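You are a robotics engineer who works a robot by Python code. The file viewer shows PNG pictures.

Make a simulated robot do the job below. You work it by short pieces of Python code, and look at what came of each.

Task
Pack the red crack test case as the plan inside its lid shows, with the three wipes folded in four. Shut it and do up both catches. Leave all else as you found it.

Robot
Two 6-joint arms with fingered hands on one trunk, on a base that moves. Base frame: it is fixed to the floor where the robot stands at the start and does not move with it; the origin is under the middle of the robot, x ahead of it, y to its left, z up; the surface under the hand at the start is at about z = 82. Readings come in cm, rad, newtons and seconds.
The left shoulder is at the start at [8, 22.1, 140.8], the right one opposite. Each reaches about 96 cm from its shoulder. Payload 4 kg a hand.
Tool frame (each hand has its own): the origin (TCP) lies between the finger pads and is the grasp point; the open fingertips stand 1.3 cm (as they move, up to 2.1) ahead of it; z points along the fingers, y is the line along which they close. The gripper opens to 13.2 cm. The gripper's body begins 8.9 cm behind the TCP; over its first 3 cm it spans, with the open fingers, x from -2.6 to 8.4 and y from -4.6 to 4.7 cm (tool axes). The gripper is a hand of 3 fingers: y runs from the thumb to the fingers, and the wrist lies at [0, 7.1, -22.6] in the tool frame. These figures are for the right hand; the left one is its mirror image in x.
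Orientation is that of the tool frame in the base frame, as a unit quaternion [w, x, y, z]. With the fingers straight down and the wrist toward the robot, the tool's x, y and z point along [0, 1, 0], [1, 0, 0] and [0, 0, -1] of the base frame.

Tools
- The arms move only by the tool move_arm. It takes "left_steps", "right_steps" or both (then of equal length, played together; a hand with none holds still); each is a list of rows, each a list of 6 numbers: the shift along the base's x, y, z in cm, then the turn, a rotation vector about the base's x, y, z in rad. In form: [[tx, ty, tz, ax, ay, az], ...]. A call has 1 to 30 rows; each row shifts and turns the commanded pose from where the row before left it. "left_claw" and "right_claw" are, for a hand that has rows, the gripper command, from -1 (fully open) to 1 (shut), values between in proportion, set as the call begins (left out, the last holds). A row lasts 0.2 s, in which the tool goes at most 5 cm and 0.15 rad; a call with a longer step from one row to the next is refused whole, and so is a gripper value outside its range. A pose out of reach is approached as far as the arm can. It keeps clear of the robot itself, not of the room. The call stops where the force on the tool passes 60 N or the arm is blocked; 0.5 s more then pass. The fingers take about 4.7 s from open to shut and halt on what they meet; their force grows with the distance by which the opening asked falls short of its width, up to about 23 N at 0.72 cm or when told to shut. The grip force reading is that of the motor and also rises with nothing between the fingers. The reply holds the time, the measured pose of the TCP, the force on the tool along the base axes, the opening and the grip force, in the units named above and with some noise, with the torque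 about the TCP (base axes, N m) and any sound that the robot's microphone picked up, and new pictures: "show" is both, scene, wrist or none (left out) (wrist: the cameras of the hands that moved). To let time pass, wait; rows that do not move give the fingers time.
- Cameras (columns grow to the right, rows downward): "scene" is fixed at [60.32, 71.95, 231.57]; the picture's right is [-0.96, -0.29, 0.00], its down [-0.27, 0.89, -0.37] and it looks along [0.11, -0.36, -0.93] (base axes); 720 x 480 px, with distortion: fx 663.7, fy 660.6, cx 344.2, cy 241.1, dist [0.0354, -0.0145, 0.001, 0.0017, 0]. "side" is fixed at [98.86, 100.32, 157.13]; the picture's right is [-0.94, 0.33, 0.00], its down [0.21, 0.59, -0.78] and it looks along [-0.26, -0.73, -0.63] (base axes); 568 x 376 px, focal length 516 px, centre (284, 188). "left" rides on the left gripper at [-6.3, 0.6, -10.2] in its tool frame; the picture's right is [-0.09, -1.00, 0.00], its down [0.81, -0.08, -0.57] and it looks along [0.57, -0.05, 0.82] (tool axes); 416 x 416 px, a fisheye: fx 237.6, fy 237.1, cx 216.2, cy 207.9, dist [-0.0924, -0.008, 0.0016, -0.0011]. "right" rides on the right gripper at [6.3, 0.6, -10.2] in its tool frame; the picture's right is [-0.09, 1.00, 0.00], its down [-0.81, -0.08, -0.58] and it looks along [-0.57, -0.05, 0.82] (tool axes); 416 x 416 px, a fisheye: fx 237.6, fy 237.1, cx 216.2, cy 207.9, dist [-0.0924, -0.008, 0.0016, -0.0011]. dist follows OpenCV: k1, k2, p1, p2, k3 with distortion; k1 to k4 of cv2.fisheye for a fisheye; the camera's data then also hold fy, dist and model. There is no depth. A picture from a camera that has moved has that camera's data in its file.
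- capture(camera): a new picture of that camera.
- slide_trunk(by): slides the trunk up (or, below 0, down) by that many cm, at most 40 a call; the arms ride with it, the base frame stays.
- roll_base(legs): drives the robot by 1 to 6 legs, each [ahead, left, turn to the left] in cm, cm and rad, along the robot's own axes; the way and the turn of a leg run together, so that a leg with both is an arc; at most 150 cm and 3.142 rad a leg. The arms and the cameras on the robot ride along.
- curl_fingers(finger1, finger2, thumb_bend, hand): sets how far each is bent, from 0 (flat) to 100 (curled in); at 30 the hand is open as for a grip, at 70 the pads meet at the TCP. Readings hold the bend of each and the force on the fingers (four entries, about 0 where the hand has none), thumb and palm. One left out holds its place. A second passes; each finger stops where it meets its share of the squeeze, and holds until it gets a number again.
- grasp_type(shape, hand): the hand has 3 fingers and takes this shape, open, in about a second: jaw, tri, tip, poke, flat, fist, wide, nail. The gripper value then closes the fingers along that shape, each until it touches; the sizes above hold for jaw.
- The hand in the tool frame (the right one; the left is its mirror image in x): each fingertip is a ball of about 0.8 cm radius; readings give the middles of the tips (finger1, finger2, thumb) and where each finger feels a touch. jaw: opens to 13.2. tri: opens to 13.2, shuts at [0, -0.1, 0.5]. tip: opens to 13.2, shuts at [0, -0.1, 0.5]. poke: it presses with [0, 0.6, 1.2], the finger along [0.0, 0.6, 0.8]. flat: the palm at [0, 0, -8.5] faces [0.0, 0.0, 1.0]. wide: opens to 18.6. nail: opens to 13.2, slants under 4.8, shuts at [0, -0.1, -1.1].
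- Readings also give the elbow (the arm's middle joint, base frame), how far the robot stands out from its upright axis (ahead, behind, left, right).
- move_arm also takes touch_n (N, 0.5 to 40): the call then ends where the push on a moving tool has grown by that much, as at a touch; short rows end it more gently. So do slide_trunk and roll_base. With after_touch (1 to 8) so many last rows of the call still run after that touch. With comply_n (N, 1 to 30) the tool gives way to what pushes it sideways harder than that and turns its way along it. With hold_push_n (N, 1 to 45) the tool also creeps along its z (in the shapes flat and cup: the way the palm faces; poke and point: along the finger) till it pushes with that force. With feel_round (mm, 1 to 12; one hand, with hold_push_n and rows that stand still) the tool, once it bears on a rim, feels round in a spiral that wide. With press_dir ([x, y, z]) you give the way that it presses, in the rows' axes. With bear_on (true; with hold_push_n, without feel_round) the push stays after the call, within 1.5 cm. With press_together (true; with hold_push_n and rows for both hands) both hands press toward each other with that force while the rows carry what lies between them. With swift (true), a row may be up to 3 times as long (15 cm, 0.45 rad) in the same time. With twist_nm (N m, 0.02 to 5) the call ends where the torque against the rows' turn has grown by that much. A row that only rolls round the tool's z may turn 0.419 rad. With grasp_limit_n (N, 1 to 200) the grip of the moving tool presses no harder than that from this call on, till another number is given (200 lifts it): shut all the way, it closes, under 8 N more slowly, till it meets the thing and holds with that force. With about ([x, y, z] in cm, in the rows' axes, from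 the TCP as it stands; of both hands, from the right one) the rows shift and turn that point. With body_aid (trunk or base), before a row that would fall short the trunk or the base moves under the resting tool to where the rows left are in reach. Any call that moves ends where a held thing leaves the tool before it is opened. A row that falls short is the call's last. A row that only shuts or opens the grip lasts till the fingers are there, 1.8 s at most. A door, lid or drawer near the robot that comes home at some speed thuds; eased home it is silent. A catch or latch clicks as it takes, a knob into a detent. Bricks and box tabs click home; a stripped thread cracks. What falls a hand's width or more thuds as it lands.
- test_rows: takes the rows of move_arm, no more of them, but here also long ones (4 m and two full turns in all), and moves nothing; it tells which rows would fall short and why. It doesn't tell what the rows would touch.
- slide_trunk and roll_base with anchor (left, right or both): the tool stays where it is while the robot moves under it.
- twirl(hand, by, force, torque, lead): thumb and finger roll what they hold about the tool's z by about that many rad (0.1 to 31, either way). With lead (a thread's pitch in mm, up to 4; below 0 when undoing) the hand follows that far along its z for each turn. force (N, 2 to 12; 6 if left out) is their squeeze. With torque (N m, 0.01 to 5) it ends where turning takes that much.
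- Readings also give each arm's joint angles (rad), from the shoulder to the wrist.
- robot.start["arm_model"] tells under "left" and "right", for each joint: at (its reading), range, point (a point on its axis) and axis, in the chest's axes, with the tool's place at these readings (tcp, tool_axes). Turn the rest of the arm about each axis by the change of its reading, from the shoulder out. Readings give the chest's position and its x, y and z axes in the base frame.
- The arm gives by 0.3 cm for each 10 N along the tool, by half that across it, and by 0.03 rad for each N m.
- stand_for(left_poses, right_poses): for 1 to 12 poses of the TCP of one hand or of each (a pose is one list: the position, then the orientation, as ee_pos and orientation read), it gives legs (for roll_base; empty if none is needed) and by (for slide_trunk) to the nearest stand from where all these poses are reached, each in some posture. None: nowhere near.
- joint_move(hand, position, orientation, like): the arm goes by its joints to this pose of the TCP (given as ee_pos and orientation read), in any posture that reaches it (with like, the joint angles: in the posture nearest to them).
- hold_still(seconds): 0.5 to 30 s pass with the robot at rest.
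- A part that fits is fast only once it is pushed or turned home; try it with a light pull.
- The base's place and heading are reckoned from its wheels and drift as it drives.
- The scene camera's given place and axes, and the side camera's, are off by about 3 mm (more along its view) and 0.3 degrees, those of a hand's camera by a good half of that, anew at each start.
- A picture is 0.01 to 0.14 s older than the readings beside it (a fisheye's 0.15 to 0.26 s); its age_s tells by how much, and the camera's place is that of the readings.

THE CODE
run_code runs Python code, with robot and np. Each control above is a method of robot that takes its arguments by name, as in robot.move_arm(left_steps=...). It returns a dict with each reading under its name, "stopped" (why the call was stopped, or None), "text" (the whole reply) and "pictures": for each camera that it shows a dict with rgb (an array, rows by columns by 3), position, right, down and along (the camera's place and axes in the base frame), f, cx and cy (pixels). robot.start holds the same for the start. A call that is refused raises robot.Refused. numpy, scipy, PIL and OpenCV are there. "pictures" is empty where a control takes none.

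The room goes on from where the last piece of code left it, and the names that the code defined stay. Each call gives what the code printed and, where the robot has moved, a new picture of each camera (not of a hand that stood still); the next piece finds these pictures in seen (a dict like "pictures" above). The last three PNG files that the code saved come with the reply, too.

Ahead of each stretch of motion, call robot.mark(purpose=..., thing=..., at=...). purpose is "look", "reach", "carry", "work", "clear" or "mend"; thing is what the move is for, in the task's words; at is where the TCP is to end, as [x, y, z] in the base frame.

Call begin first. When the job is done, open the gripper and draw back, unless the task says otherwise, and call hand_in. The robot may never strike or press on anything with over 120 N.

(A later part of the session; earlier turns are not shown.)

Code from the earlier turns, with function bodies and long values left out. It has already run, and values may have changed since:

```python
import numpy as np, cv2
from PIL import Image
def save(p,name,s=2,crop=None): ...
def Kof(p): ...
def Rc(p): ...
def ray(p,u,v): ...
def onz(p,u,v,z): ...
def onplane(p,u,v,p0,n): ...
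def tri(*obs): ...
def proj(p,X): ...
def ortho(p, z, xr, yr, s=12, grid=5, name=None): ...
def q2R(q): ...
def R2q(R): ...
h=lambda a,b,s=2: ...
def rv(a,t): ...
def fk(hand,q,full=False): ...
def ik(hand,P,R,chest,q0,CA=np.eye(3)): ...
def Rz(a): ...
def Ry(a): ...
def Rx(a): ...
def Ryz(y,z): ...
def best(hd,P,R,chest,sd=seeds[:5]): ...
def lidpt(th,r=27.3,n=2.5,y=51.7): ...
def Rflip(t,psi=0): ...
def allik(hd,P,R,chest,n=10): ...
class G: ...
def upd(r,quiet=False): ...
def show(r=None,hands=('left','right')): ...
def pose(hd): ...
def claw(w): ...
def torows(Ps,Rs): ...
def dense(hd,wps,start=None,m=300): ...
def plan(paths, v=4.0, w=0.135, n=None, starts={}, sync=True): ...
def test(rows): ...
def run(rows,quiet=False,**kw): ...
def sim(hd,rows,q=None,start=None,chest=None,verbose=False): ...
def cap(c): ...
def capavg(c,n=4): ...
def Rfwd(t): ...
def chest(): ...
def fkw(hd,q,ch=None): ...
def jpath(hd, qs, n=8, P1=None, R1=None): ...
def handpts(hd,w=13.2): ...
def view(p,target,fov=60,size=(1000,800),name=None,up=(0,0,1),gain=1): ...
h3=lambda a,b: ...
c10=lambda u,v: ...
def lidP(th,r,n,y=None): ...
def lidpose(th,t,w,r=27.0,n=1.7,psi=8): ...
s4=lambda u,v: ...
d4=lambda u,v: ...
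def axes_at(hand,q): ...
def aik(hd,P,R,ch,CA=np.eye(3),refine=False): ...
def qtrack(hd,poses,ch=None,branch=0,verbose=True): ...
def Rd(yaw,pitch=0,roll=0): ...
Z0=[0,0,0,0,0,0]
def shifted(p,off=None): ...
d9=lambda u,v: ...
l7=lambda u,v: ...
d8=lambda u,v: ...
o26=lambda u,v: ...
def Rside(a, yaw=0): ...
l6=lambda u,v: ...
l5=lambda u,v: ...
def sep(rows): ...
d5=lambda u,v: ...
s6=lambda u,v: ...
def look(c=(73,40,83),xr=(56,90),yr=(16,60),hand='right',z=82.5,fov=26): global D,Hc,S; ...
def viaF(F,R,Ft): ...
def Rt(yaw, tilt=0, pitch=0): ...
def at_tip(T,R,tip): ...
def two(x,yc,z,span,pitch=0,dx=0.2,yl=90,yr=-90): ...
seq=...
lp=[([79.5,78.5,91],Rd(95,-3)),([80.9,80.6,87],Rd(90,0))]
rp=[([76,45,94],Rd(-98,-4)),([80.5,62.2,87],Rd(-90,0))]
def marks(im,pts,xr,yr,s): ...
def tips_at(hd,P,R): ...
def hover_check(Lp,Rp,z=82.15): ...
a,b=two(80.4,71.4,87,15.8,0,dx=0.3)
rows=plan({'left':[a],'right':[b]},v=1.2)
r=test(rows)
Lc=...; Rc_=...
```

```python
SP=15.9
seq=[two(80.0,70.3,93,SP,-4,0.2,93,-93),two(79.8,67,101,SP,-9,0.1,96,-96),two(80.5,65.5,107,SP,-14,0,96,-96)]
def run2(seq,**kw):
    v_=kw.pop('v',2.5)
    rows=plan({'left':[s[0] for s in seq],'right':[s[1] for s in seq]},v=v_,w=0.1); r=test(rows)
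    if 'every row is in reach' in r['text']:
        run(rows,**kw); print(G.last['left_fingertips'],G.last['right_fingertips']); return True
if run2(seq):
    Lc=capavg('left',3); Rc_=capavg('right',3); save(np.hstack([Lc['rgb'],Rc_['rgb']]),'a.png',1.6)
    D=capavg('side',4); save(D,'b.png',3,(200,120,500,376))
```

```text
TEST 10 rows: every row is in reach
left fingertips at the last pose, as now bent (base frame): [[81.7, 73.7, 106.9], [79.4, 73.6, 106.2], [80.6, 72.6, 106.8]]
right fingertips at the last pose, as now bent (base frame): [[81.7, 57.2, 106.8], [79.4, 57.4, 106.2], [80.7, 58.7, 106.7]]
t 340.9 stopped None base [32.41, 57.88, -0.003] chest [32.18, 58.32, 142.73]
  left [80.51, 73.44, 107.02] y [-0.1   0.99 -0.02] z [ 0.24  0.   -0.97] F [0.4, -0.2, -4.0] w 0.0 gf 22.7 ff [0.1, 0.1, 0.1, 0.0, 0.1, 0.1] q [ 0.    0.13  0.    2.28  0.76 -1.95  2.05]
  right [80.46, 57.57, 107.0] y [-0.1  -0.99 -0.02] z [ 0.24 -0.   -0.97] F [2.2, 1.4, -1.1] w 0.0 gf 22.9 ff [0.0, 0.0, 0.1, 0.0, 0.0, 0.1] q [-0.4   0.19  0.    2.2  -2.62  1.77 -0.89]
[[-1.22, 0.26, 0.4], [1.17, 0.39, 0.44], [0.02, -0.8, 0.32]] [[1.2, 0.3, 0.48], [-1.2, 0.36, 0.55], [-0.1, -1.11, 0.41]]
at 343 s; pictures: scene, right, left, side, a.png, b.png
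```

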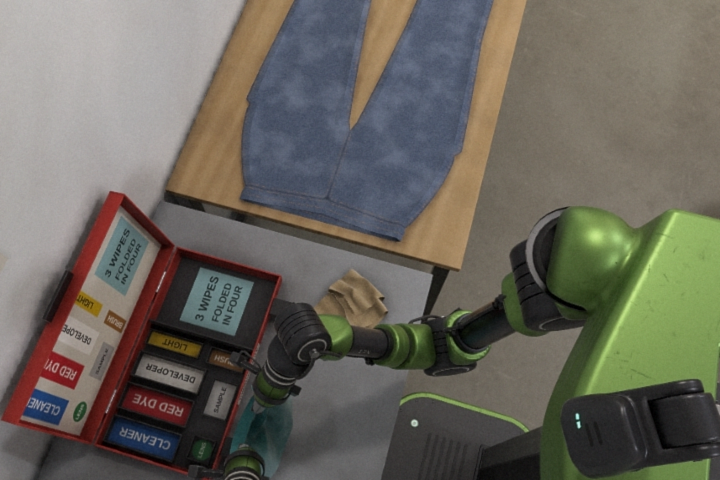

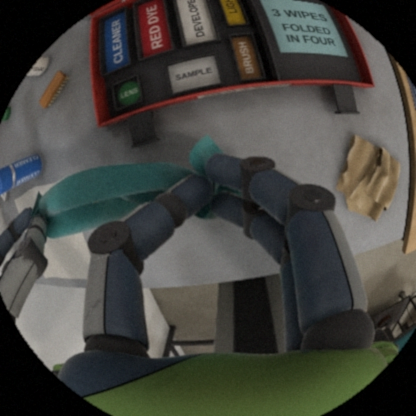

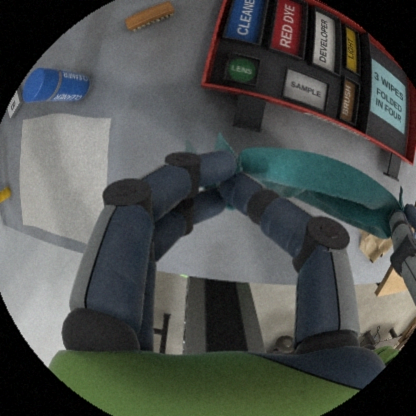

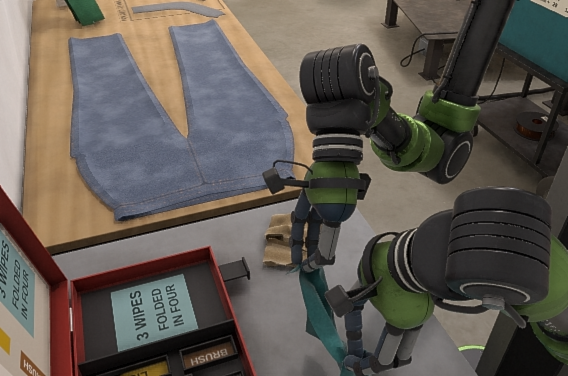

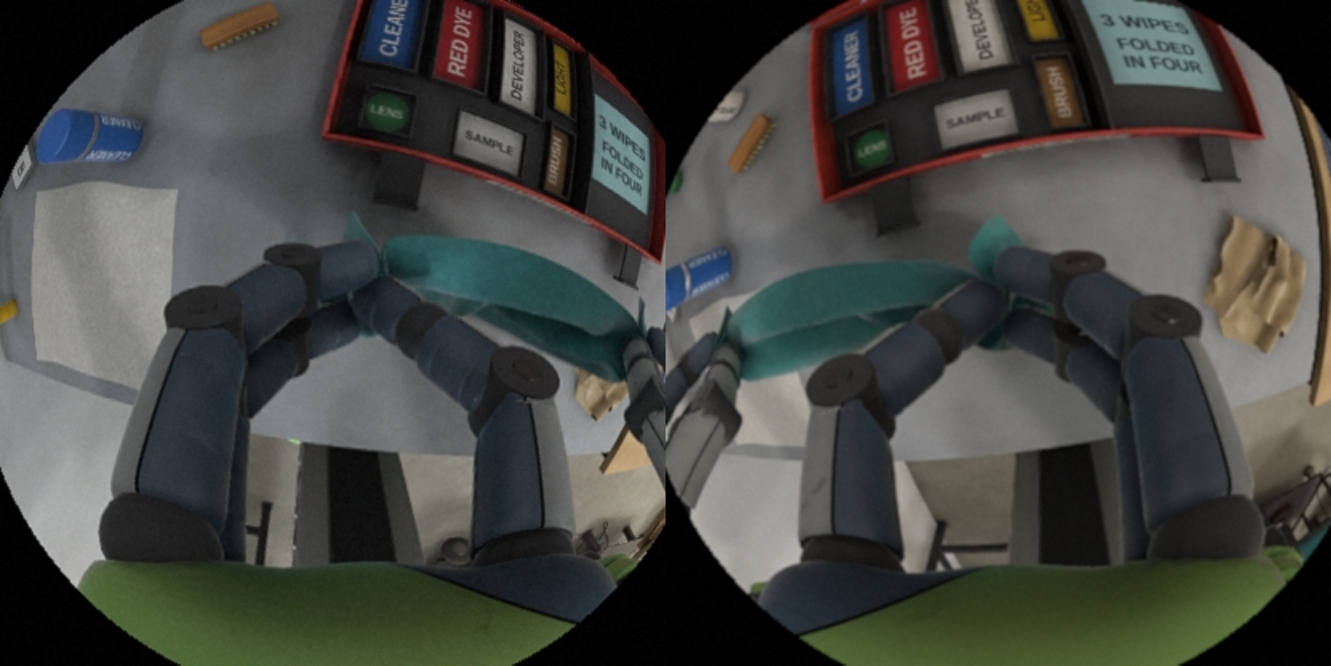

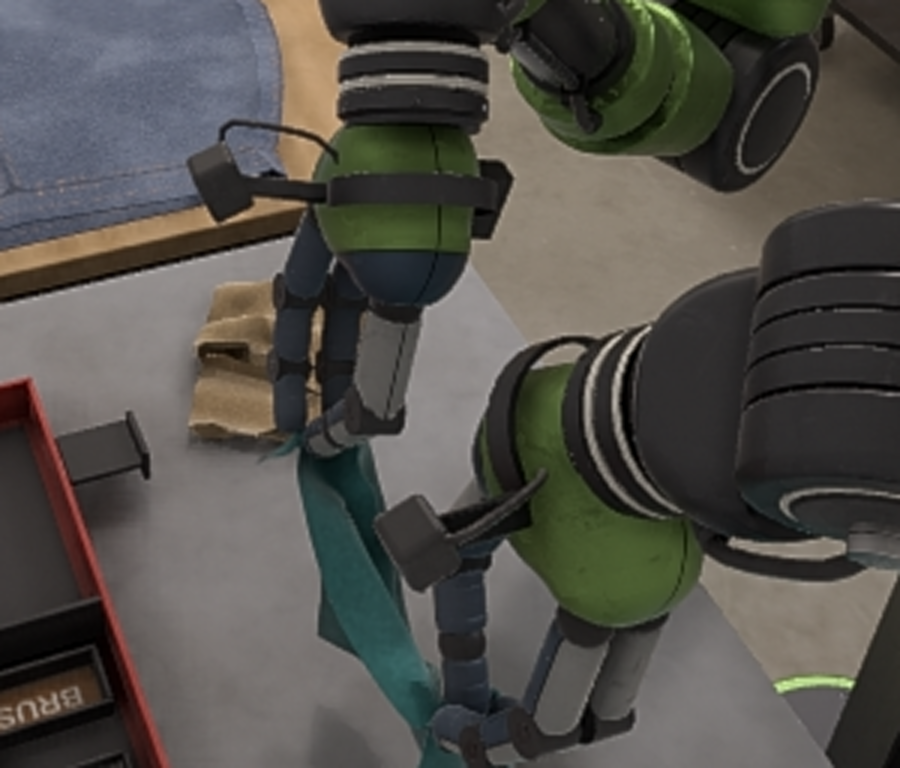

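```python
S=capavg('scene',8); im=ortho(shifted(S),84,(66,94),(48,80),30,2); Image.fromarray((255*(im/255.)**0.7).astype(np.uint8)).save('a.png')
D=capavg('side',6); vd=view(shifted(D),[80,58,92],26,(900,800),'b.png',gain=1.5)
```

```text
at 350 s; pictures: a.png, b.png
```

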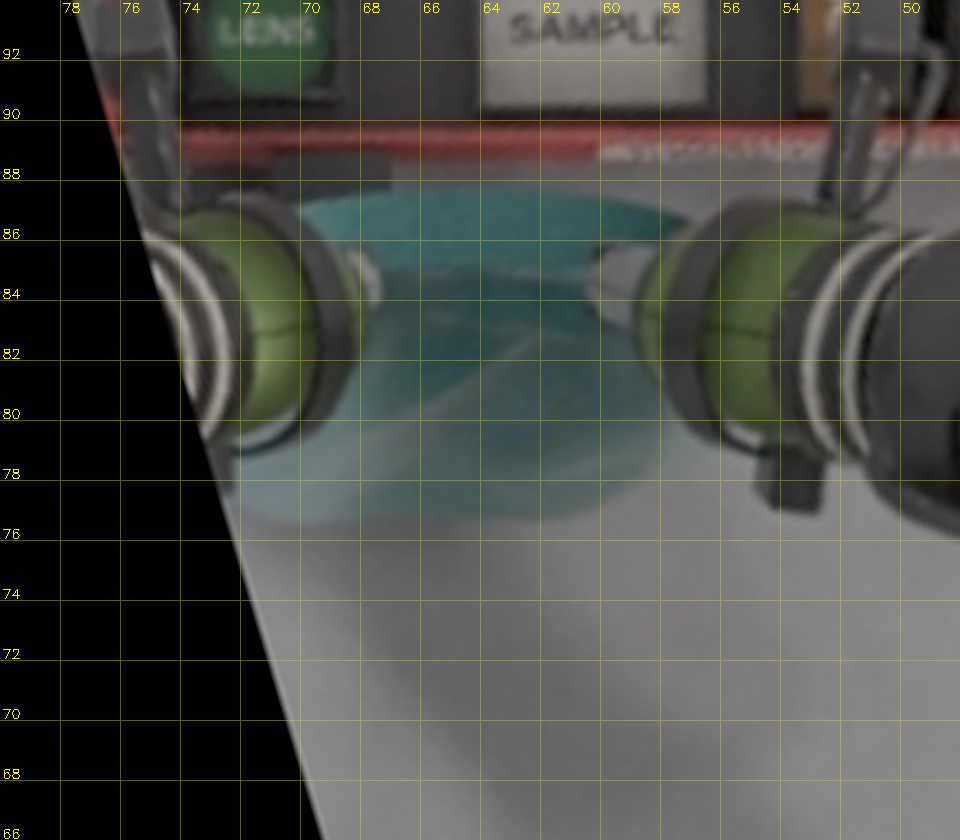

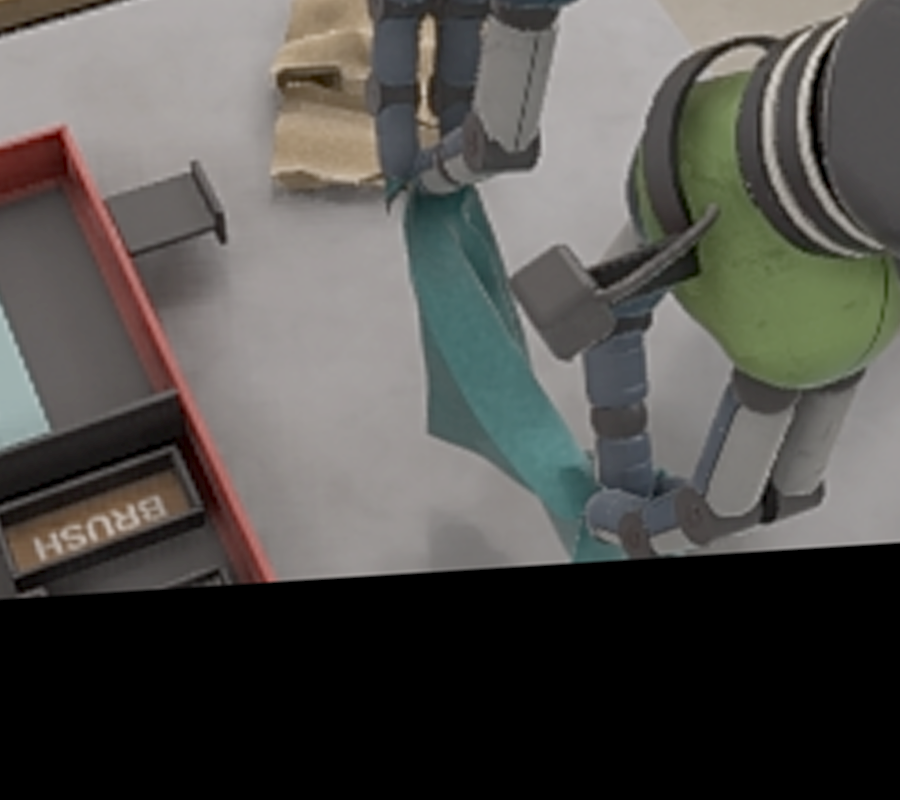

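```python
seq=[two(82,62.5,106.3,SP,-30,0,92,-92),two(77.5,62.5,103.5,SP,-32,0,91,-91),two(71,62.5,98,SP,-28,0,90,-90),two(66,62.5,93.3,SP,-20,0),two(72,62.5,91,SP,-8,0),two(78,62.5,84.3,SP,0,0)]
for cz in (142.7,150,156):
    print(cz); qtrack('left',[s[0] for s in seq],ch=[32.2,58.3,cz]); qtrack('right',[s[1] for s in seq],ch=[32.2,58.3,cz],branch=1)
```

```text
142.7
    [ 82.   70.4 106.3] [-0.09 -0.01  0.    2.33  0.65 -1.68  1.79] marg 0.23 (j3)
    [ 77.5  70.4 103.5] [-0.1  -0.2   0.    2.41  0.64 -1.57  1.7 ] marg 0.15 (j3)
    [71.  70.4 98. ] [-0.13 -0.42  0.    2.42  0.64 -1.46  1.63] marg 0.14 (j3)
    [66.  70.4 93.3] [-0.14 -0.51  0.    2.38  0.65 -1.44  1.65] marg 0.19 (j3)
    [72.  70.4 91. ] [-0.09 -0.21  0.    2.13  0.69 -1.67  1.77] marg 0.33 (j5)
    [78.  70.4 84.3] [-0.07  0.    0.    1.72  0.7  -1.65  1.73] marg 0.36 (j5)
    [ 82.   54.6 106.3] [-0.35  0.03  0.    2.28 -2.66  1.57 -1.19] marg 0.20 (j4)
    [ 77.5  54.6 103.5] [-0.42 -0.14  0.    2.35 -2.7   1.45 -1.22] marg 0.16 (j4)
    [71.  54.6 98. ] [-0.5  -0.33  0.    2.36 -2.72  1.31 -1.21] marg 0.14 (j4)
    [66.  54.6 93.3] [-0.55 -0.42  0.    2.32 -2.69  1.28 -1.14] marg 0.17 (j4)
    [72.  54.6 91. ] [-0.37 -0.16  0.    2.08 -2.55  1.52 -1.16] marg 0.32 (j4)
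    [78.  54.6 84.3] [-0.29  0.05  0.    1.67 -2.48  1.51 -1.25] marg 0.39 (j4)
150
    [ 82.   70.4 106.3] [-0.09 -0.12  0.    2.2   0.65 -1.49  1.65] marg 0.36 (j3)
    [ 77.5  70.4 103.5] [-0.1  -0.29  0.    2.25  0.65 -1.37  1.55] marg 0.31 (j3)
    [71.  70.4 98. ] [-0.13 -0.47  0.    2.24  0.67 -1.27  1.49] marg 0.33 (j3)
    [66.  70.4 93.3] [-0.14 -0.53  0.    2.17  0.68 -1.27  1.51] marg 0.39 (j3)
    [72.  70.4 91. ] [-0.09 -0.24  0.    1.94  0.68 -1.5   1.64] marg 0.50 (j5)
    [78.  70.4 84.3] [-0.07  0.02  0.    1.5   0.7  -1.48  1.59] marg 0.53 (j5)
    [ 82.   54.6 106.3] [-0.35 -0.07  0.    2.15 -2.65  1.36 -1.3 ] marg 0.22 (j4)
    [ 77.5  54.6 103.5] [-0.42 -0.23  0.    2.2  -2.68  1.23 -1.33] marg 0.18 (j4)
    [71.  54.6 98. ] [-0.5  -0.38  0.    2.18 -2.69  1.1  -1.31] marg 0.18 (j4)
    [66.  54.6 93.3] [-0.55 -0.44  0.    2.12 -2.65  1.08 -1.25] marg 0.21 (j4)
    [72.  54.6 91. ] [-0.37 -0.18  0.    1.89 -2.53  1.34 -1.28] marg 0.33 (j4)
    [78.  54.6 84.3] [-0.29  0.06  0.    1.44 -2.46  1.34 -1.39] marg 0.41 (j4)
156
    [ 82.   70.4 106.3] [-0.09 -0.17  0.    2.07  0.67 -1.34  1.53] marg 0.50 (j3)
    [ 77.5  70.4 103.5] [-0.1  -0.33  0.    2.1   0.69 -1.22  1.43] marg 0.46 (j3)
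    [71.  70.4 98. ] [-0.13 -0.47  0.    2.06  0.71 -1.13  1.37] marg 0.50 (j3)
    [66.  70.4 93.3] [-0.14 -0.51  0.    1.99  0.72 -1.14  1.39] marg 0.58 (j3)
    [72.  70.4 91. ] [-0.09 -0.23  0.    1.75  0.7  -1.37  1.52] marg 0.64 (j5)
    [78.  70.4 84.3] [-0.07  0.06  0.    1.26  0.72 -1.34  1.46] marg 0.67 (j5)
    [ 82.   54.6 106.3] [-0.35 -0.12  0.    2.02 -2.62  1.2  -1.39] marg 0.24 (j4)
    [ 77.5  54.6 103.5] [-0.42 -0.26  0.    2.05 -2.64  1.07 -1.43] marg 0.22 (j4)
    [71.  54.6 98. ] [-0.5  -0.39  0.    2.01 -2.64  0.94 -1.41] marg 0.23 (j4)
    [66.  54.6 93.3] [-0.55 -0.43  0.    1.94 -2.6   0.93 -1.35] marg 0.26 (j4)
    [72.  54.6 91. ] [-0.37 -0.17  0.    1.7  -2.5   1.2  -1.39] marg 0.37 (j4)
    [78.  54.6 84.3] [-0.29  0.11  0.    1.2  -2.42  1.19 -1.52] marg 0.45 (j4)
at 350 s; pictures: none, as the robot has not moved
```

```python
YC=63.5
seq=[two(81.5,YC+.5,105.8,SP,-29,0,92,-92),two(77.5,YC,103.6,SP,-28,0,91,-91),two(71.5,YC,98.7,SP,-18,0,90,-90),two(66,YC,93.2,SP,-7,0)]
qtrack('left',[s[0] for s in seq])
robot.mark(purpose='work',thing='teal wipe',at=[66,YC-SP/2,93.2])
if run2(seq,v=1.8):
    Lc=capavg('left',3); Rc_=capavg('right',3); save(np.hstack([Lc['rgb'],Rc_['rgb']]),'a.png',1.6)
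    S=capavg('scene',6); im=ortho(shifted(S),82.2,(58,90),(46,80),26,2); Image.fromarray((255*(im/255.)**0.7).astype(np.uint8)).save('b.png')
    D=capavg('side',4); view(shifted(D),[74,58,84],24,(900,700),'c.png',gain=1.4)
```

```text
[ 81.5  72.  105.8] [-0.04 -0.03  0.    2.33  0.68 -1.71  1.77] marg 0.23 (j3)
    [ 77.5  71.4 103.6] [-0.06 -0.15  0.    2.4   0.67 -1.67  1.74] marg 0.17 (j3)
    [71.5 71.4 98.7] [-0.07 -0.27  0.    2.39  0.68 -1.71  1.77] marg 0.18 (j3)
    [66.  71.4 93.2] [-0.07 -0.36  0.    2.31  0.7  -1.73  1.8 ] marg 0.26 (j3)
TEST 22 rows: every row is in reach
left fingertips at the last pose, as now bent (base frame): [[67.2, 71.5, 92.9], [64.8, 71.8, 92.5], [66.0, 70.6, 92.9]]
right fingertips at the last pose, as now bent (base frame): [[67.3, 55.4, 92.9], [64.9, 55.5, 92.7], [66.1, 56.3, 92.9]]
t 355.5 stopped None base [32.41, 57.88, -0.003] chest [31.99, 58.28, 142.73]
  left [65.96, 71.44, 93.23] y [ 0.  1. -0.] z [ 0.13 -0.   -0.99] F [1.3, -0.7, -2.8] w 0.0 gf 23.1 ff [0.0, 0.0, 0.0, 0.0, 0.0, 0.0] q [-0.08 -0.37  0.    2.32  0.7  -1.72  1.79]
  right [66.01, 55.55, 93.25] y [-0.01 -1.   -0.  ] z [ 0.12 -0.   -0.99] F [2.9, 1.7, -0.9] w 0.0 gf 22.9 ff [0.0, 0.0, 0.0, 0.0, 0.1, 0.0] q [-0.49 -0.28  0.    2.25 -2.59  1.52 -1.02]
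[[-1.19, 0.1, 0.35], [1.17, 0.39, 0.44], [0.02, -0.8, 0.32]] [[1.21, 0.14, 0.52], [-1.2, 0.01, 0.35], [0.1, -0.72, 0.15]]
at 359 s; pictures: scene, right, left, side, a.png, b.png, c.png
```

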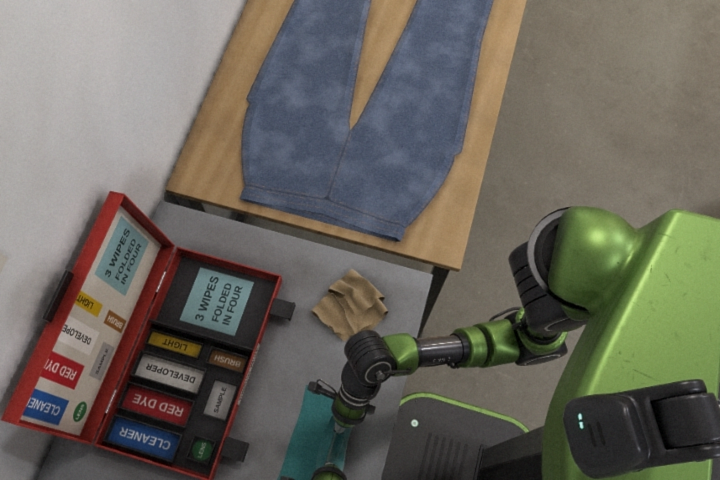

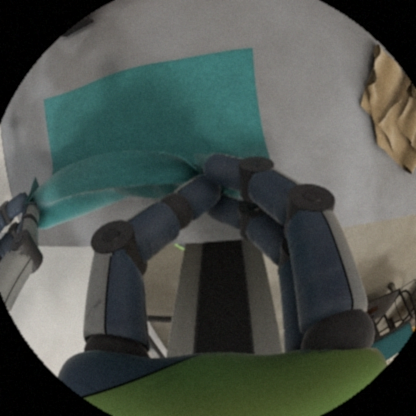

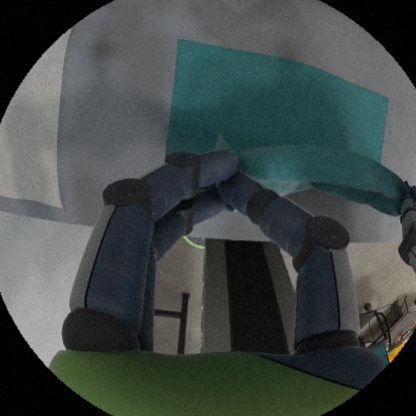

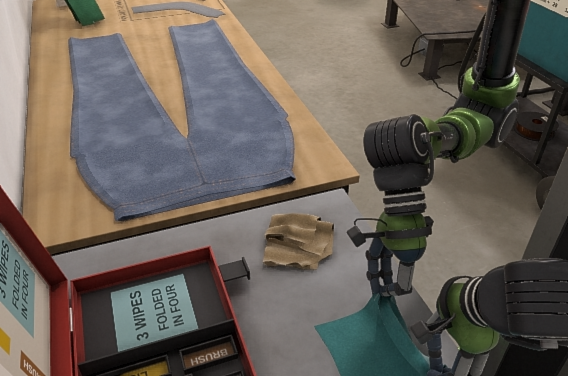

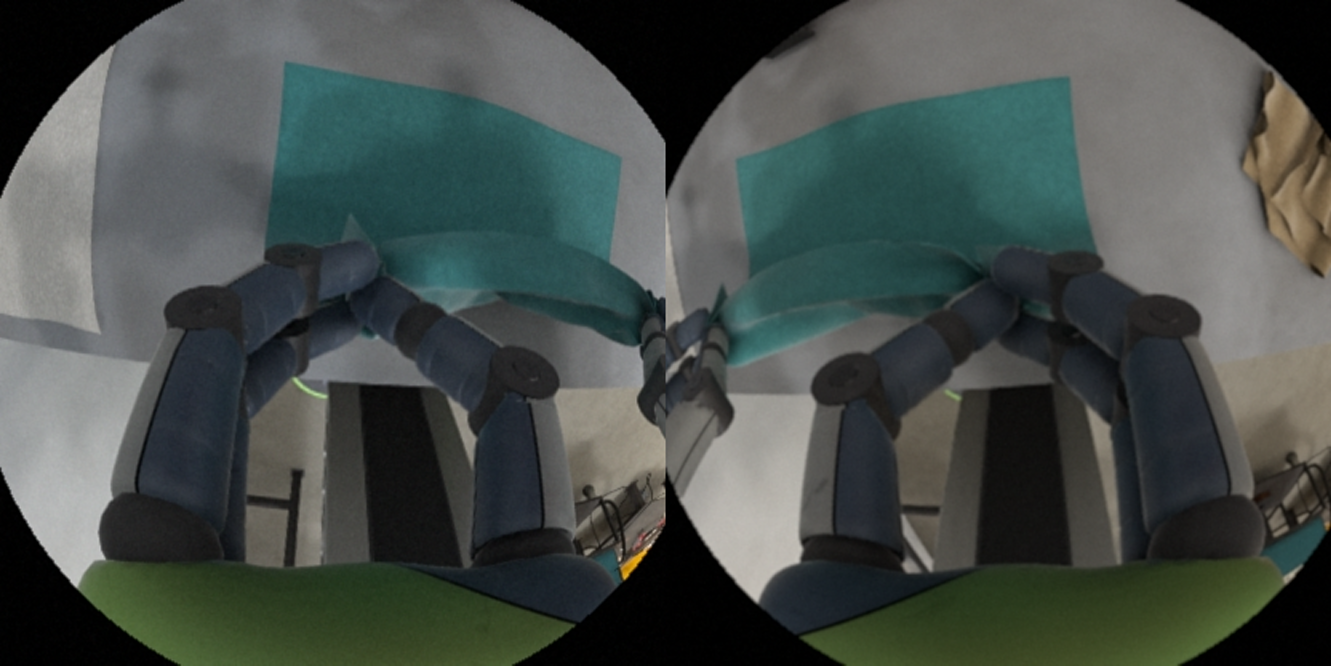

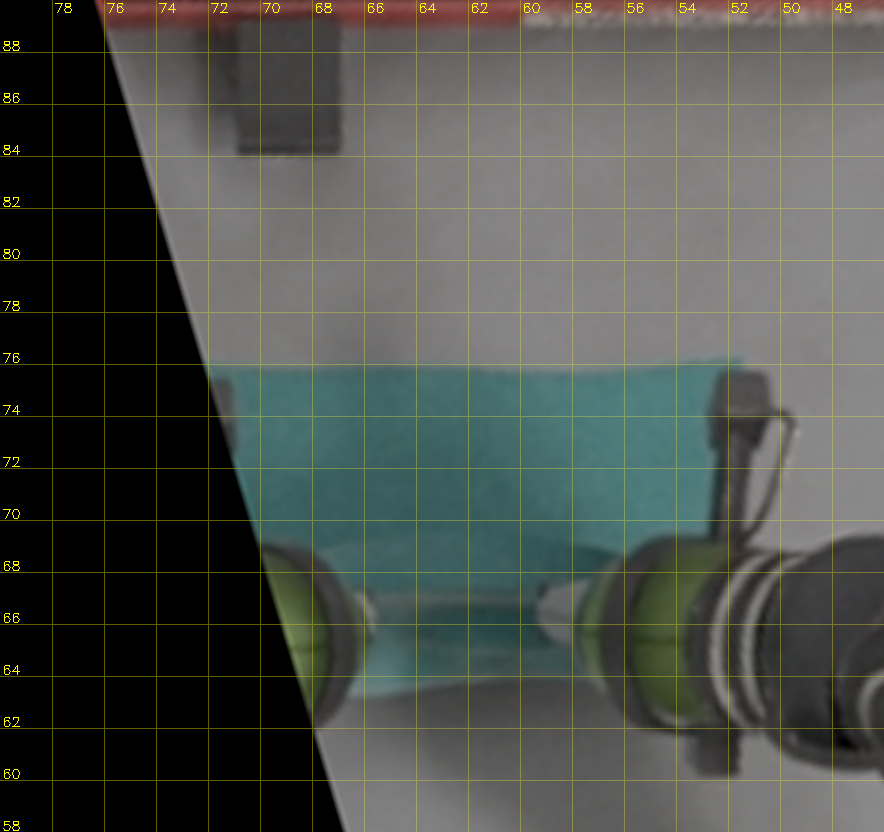

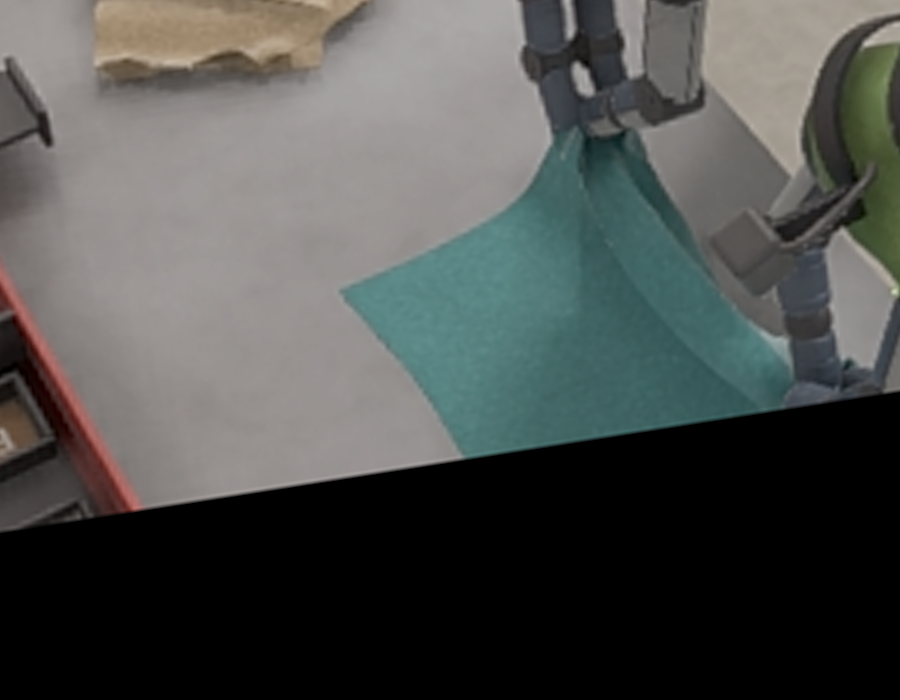

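```python
cL=onz(Lc,286/1.6,62/1.6,82.15); cR=onz(Rc_,1069/1.6-416,77/1.6,82.15); print(cL,cR,onz(Lc,621/1.6,157/1.6,82.15),onz(Rc_,737/1.6-416,158/1.6,82.15))
xe=(cL[0]+cR[0])/2; dxe=(cL[0]-cR[0])/2; YC=(cL[1]+cR[1])/2; print(xe,dxe,YC)
xf=xe-2.2
seq=[two(xf-6,YC,92.2,SP,-8,dxe*.3),two(xf-2.7,YC,89.6,SP,-10,dxe*.5),two(xf-0.5,YC,86.4,SP,-10,dxe*.65),two(xf-0.1,YC,84.2,SP,-2,dxe*.65)]
if abs(xe-76)<1 and run2(seq,v=1.3):
    Lc=capavg('left',3); Rc_=capavg('right',3); save(np.hstack([Lc['rgb'],Rc_['rgb']]),'a.png',1.6)
    S=capavg('scene',6); im=ortho(shifted(S),82.4,(58,84),(46,80),26,2); Image.fromarray((255*(im/255.)**0.7).astype(np.uint8)).save('b.png')
```

```text
[76.85 75.81 82.15] [75.73 51.42 82.15] [76.25 51.18 82.15] [76.22 75.68 82.15]
76.29108020975727 0.5628369853373201 63.618145209989294
TEST 15 rows: every row is in reach
left fingertips at the last pose, as now bent (base frame): [[75.6, 71.7, 83.8], [73.2, 72.0, 83.6], [74.4, 70.8, 83.9]]
right fingertips at the last pose, as now bent (base frame): [[74.9, 55.5, 83.7], [72.5, 55.7, 83.7], [73.6, 56.4, 84.0]]
t 366.8 stopped None base [32.41, 57.88, -0.003] chest [32.12, 58.3, 142.73]
  left [74.4, 71.62, 84.16] y [0. 1. 0.] z [ 0.04 -0.   -1.  ] F [1.0, -0.9, -2.5] w 0.0 gf 23.1 ff [0.0, 0.0, 0.0, 0.1, 0.0, 0.0] q [-0.05 -0.12  0.    1.86  0.7  -1.63  1.68]
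  right [73.63, 55.66, 84.17] y [ 0. -1. -0.] z [ 0.03  0.   -1.  ] F [2.4, 2.1, -1.2] w 0.0 gf 23.0 ff [0.1, 0.1, 0.1, 0.1, 0.0, 0.1] q [-0.36 -0.08  0.    1.81 -2.5   1.44 -1.22]
[[-1.19, 0.1, 0.35], [1.17, 0.39, 0.44], [0.02, -0.8, 0.32]] [[1.21, 0.14, 0.52], [-1.2, 0.01, 0.35], [0.1, -0.72, 0.15]]
at 370 s; pictures: scene, right, left, side, a.png, b.png
```

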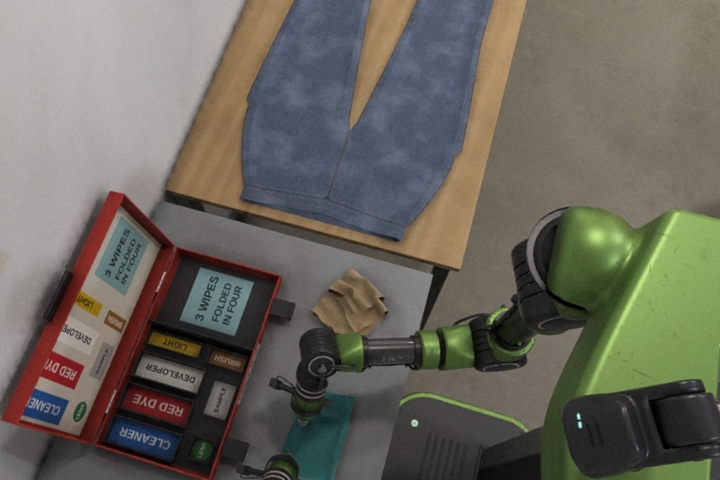

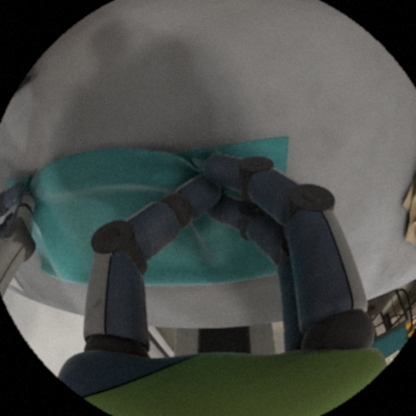

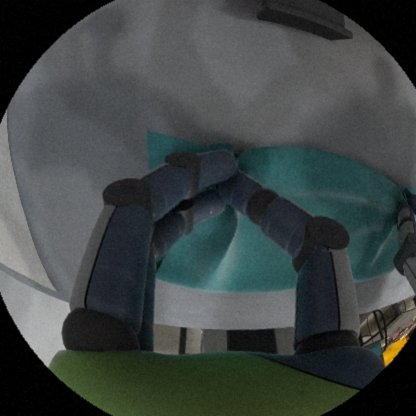

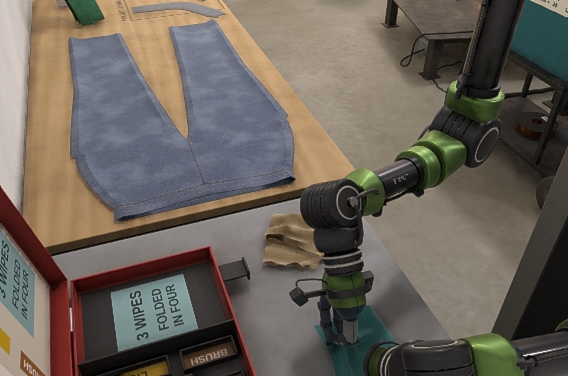

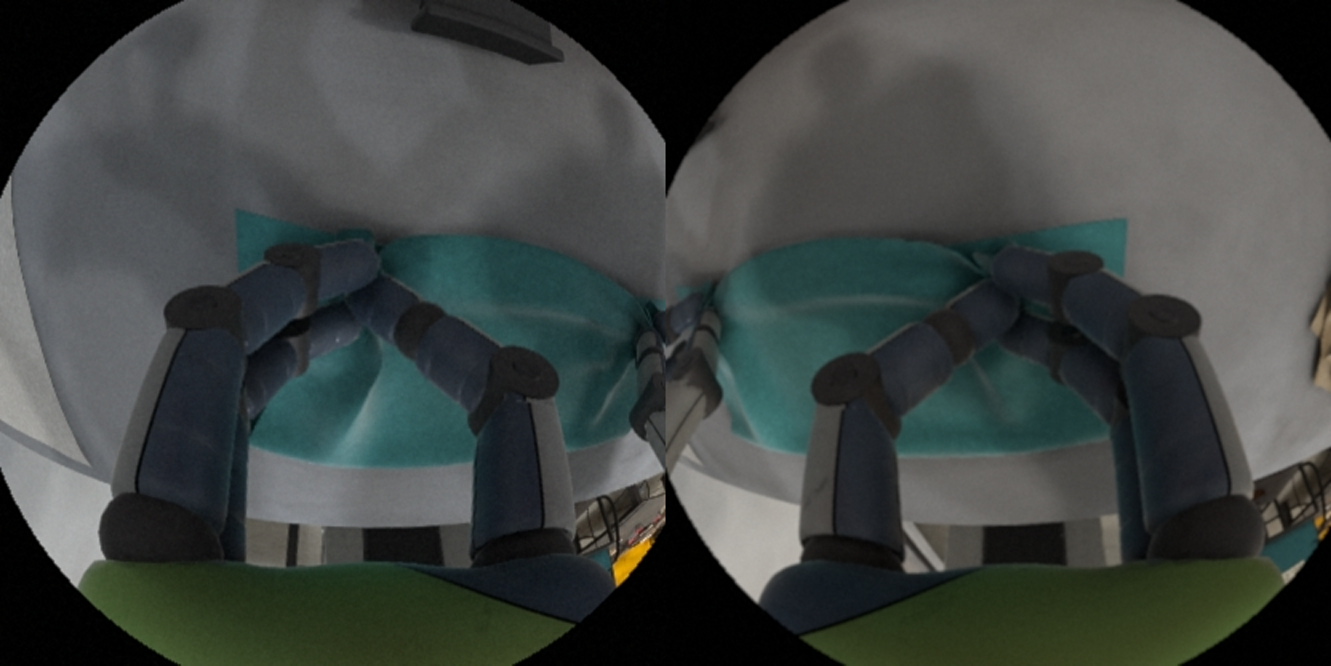

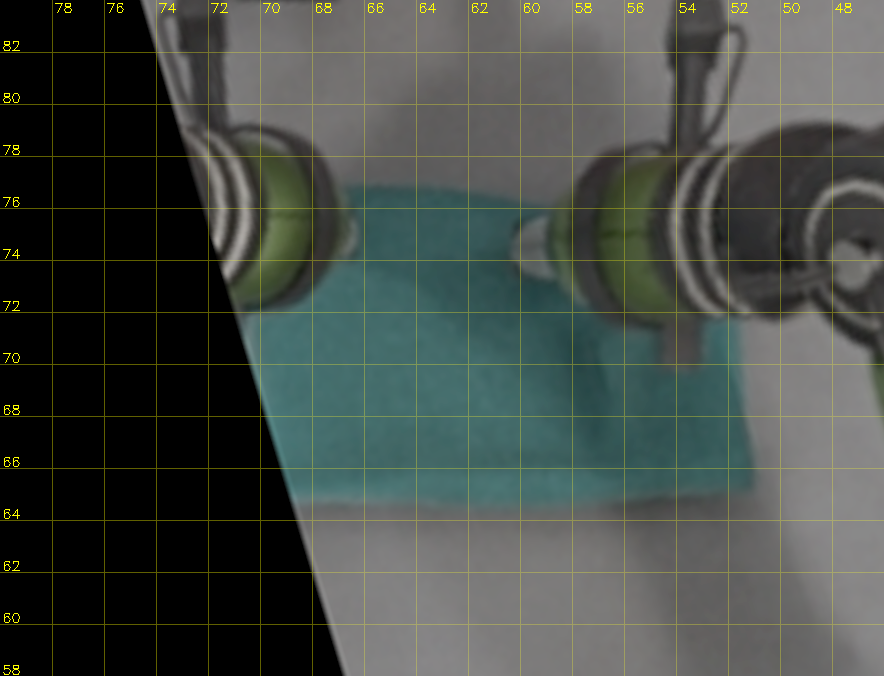

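```python
robot.mark(purpose='clear',thing='teal wipe',at=[73,53,89])
upd(robot.move_arm(left_steps=[[0,.22,-.03,0,0,0]]*8,right_steps=[[0,-.22,-.03,0,0,0]]*8,left_claw=claw(4.2),right_claw=claw(4.2)))
Lc=capavg('left',3); Rc_=capavg('right',3); save(np.hstack([Lc['rgb'],Rc_['rgb']]),'a.png',1.6)
run(plan({'left':[([74.4,73.6,86.5],Rd(90,-2)),([73,75,90],Rd(92,-3))],'right':[([73.6,53.7,86.5],Rd(-90,-2)),([72.3,54,90],Rd(-90,-3))]},v=2.5))
Lc=capavg('left',4); Rc_=capavg('right',4)
im=np.hstack([ortho(Lc,82.5,(60,82),(62,80),30,2),ortho(Rc_,82.5,(60,82),(46,64),30,2)]); Image.fromarray((255*(im/255.)**0.75).astype(np.uint8)).save('b.png')
```

```text
t 372.3 stopped None base [32.41, 57.88, -0.003] chest [32.11, 58.29, 142.73]
  left [74.4, 73.33, 83.89] y [0. 1. 0.] z [ 0.04 -0.   -1.  ] F [0.6, -1.2, -3.4] w 4.3 gf 0.0 ff [0.0, 0.0, 0.1, 0.0, 0.0, 0.0] q [ 0.   -0.12  0.    1.85  0.7  -1.66  1.64]
  right [73.7, 53.93, 83.96] y [ 0. -1. -0.] z [ 0.03  0.   -1.  ] F [2.7, 2.0, -1.6] w 4.24 gf 0.1 ff [0.0, 0.1, 0.0, 0.0, 0.1, 0.0] q [-0.31 -0.09  0.    1.82 -2.49  1.47 -1.26]
t 373.6 stopped None base [32.41, 57.88, -0.003] chest [32.07, 58.3, 142.73]
  left [73.05, 74.98, 90.01] y [-0.03  1.   -0.  ] z [ 0.05  0.   -1.  ] F [0.9, -0.8, -4.0] w 4.3 gf 0.1 ff [0.1, 0.0, 0.0, 0.1, 0.0, 0.1] q [ 0.05 -0.15  0.    2.05  0.72 -1.8   1.74]
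  right [72.26, 53.97, 90.0] y [-0. -1. -0.] z [ 0.05 -0.   -1.  ] F [2.6, 2.0, -1.5] w 4.24 gf 0.1 ff [0.0, 0.2, 0.0, 0.1, 0.1, 0.0] q [-0.33 -0.12  0.    2.02 -2.5   1.58 -1.14]
at 374 s; pictures: scene, right, left, side, a.png, b.png
```

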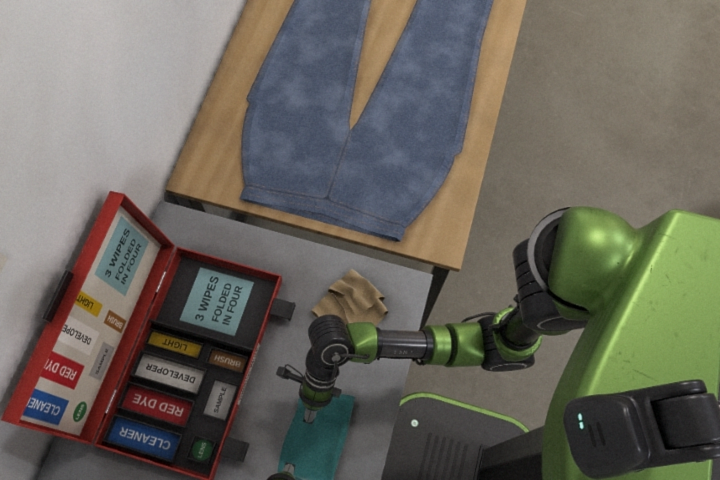

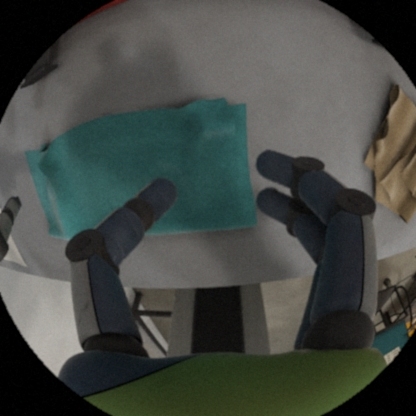

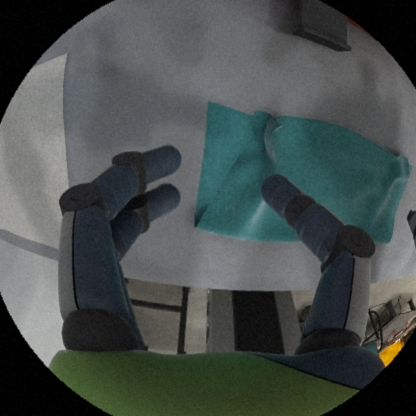

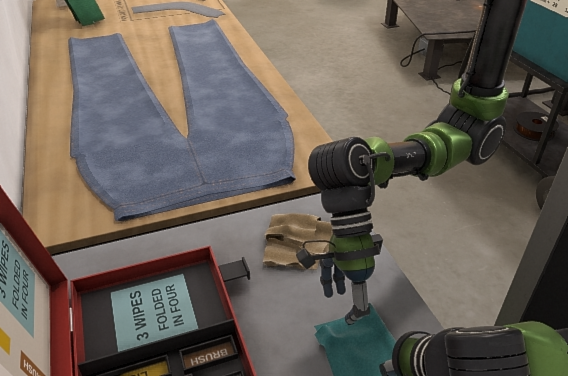

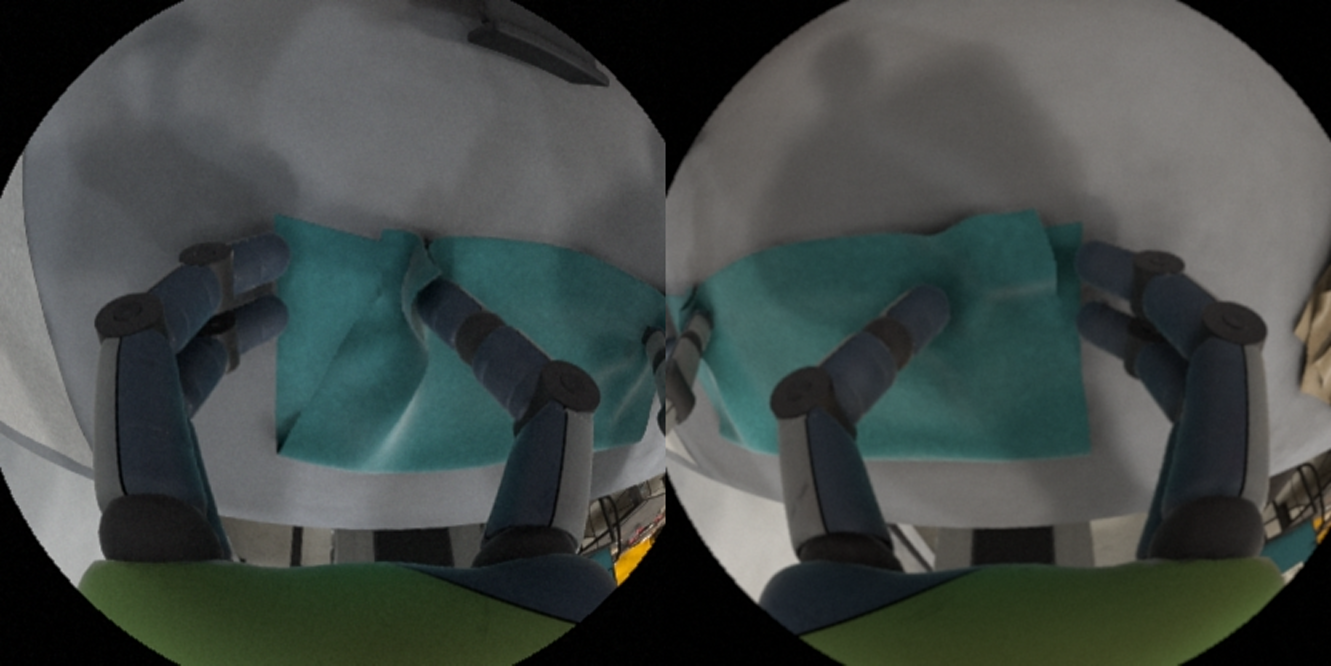

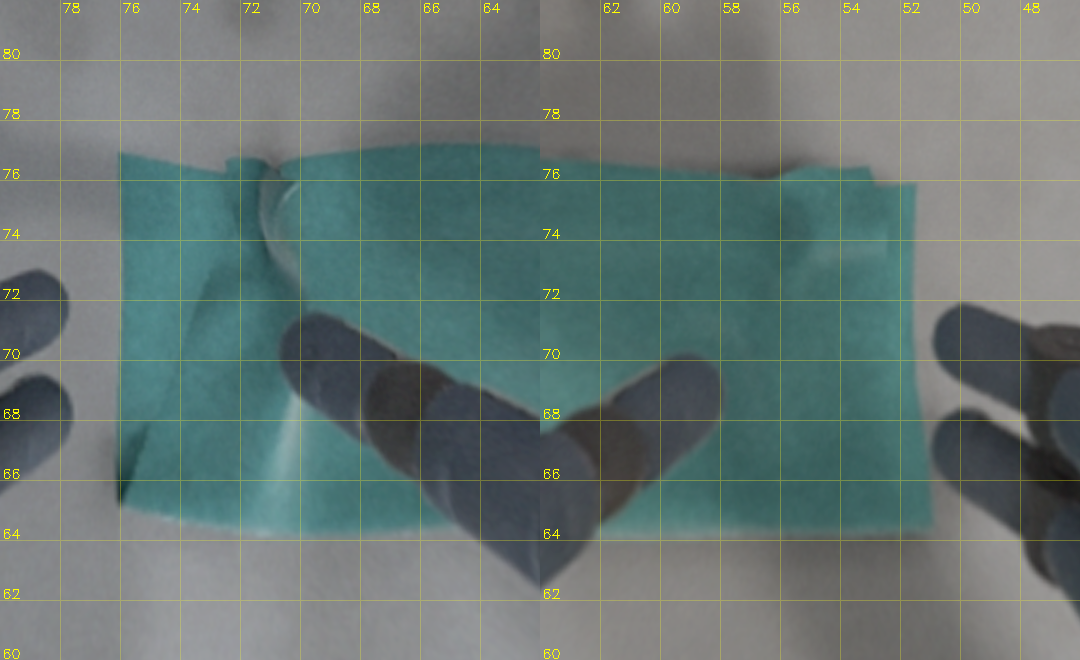

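```python
Ft=np.mean(G.last['left_fingertips'][:2],0); print(Ft)
R=Rt(90,12)
sw=[at_tip(F,R,Ft) for F in ([74.0,72.6,85.2],[74.0,72.3,83.15],[74.0,74,83.15],[74.1,75.7,83.15],[74.2,76.3,85])]
robot.mark(purpose='work',thing='teal wipe',at=[74,74,84])
run(plan({'left':sw[:2]},v=1.2),quiet=True)
run(plan({'left':sw[2:]+[([74,78,91],Rd(96,-4))]},v=1.2))
Lc=capavg('left',4)
im=ortho(Lc,82.5,(60,82),(60,82),36,2); Image.fromarray((255*(im/255.)**0.75).astype(np.uint8)).save('b.png')
```

```text
[0.01 2.9  0.51]
t 379.3 stopped None base [32.41, 57.88, -0.003] chest [32.08, 58.3, 142.73]
  left [74.02, 78.0, 90.97] y [-0.1   0.99 -0.01] z [ 0.07 -0.   -1.  ] F [0.9, -1.3, -3.6] w 4.3 gf 0.1 ff [0.1, 0.0, 0.0, 0.0, 0.0, 0.0] q [ 0.15 -0.14  0.    2.07  0.74 -1.81  1.72]
  right [72.25, 53.97, 90.01] y [-0. -1. -0.] z [ 0.05 -0.   -1.  ] F [2.6, 2.2, -1.5] w 4.24 gf 0.0 ff [0.1, 0.0, 0.1, 0.2, 0.0, 0.1] q [-0.33 -0.12  0.    2.02 -2.5   1.58 -1.14]
at 379 s; pictures: scene, left, side, b.png
```

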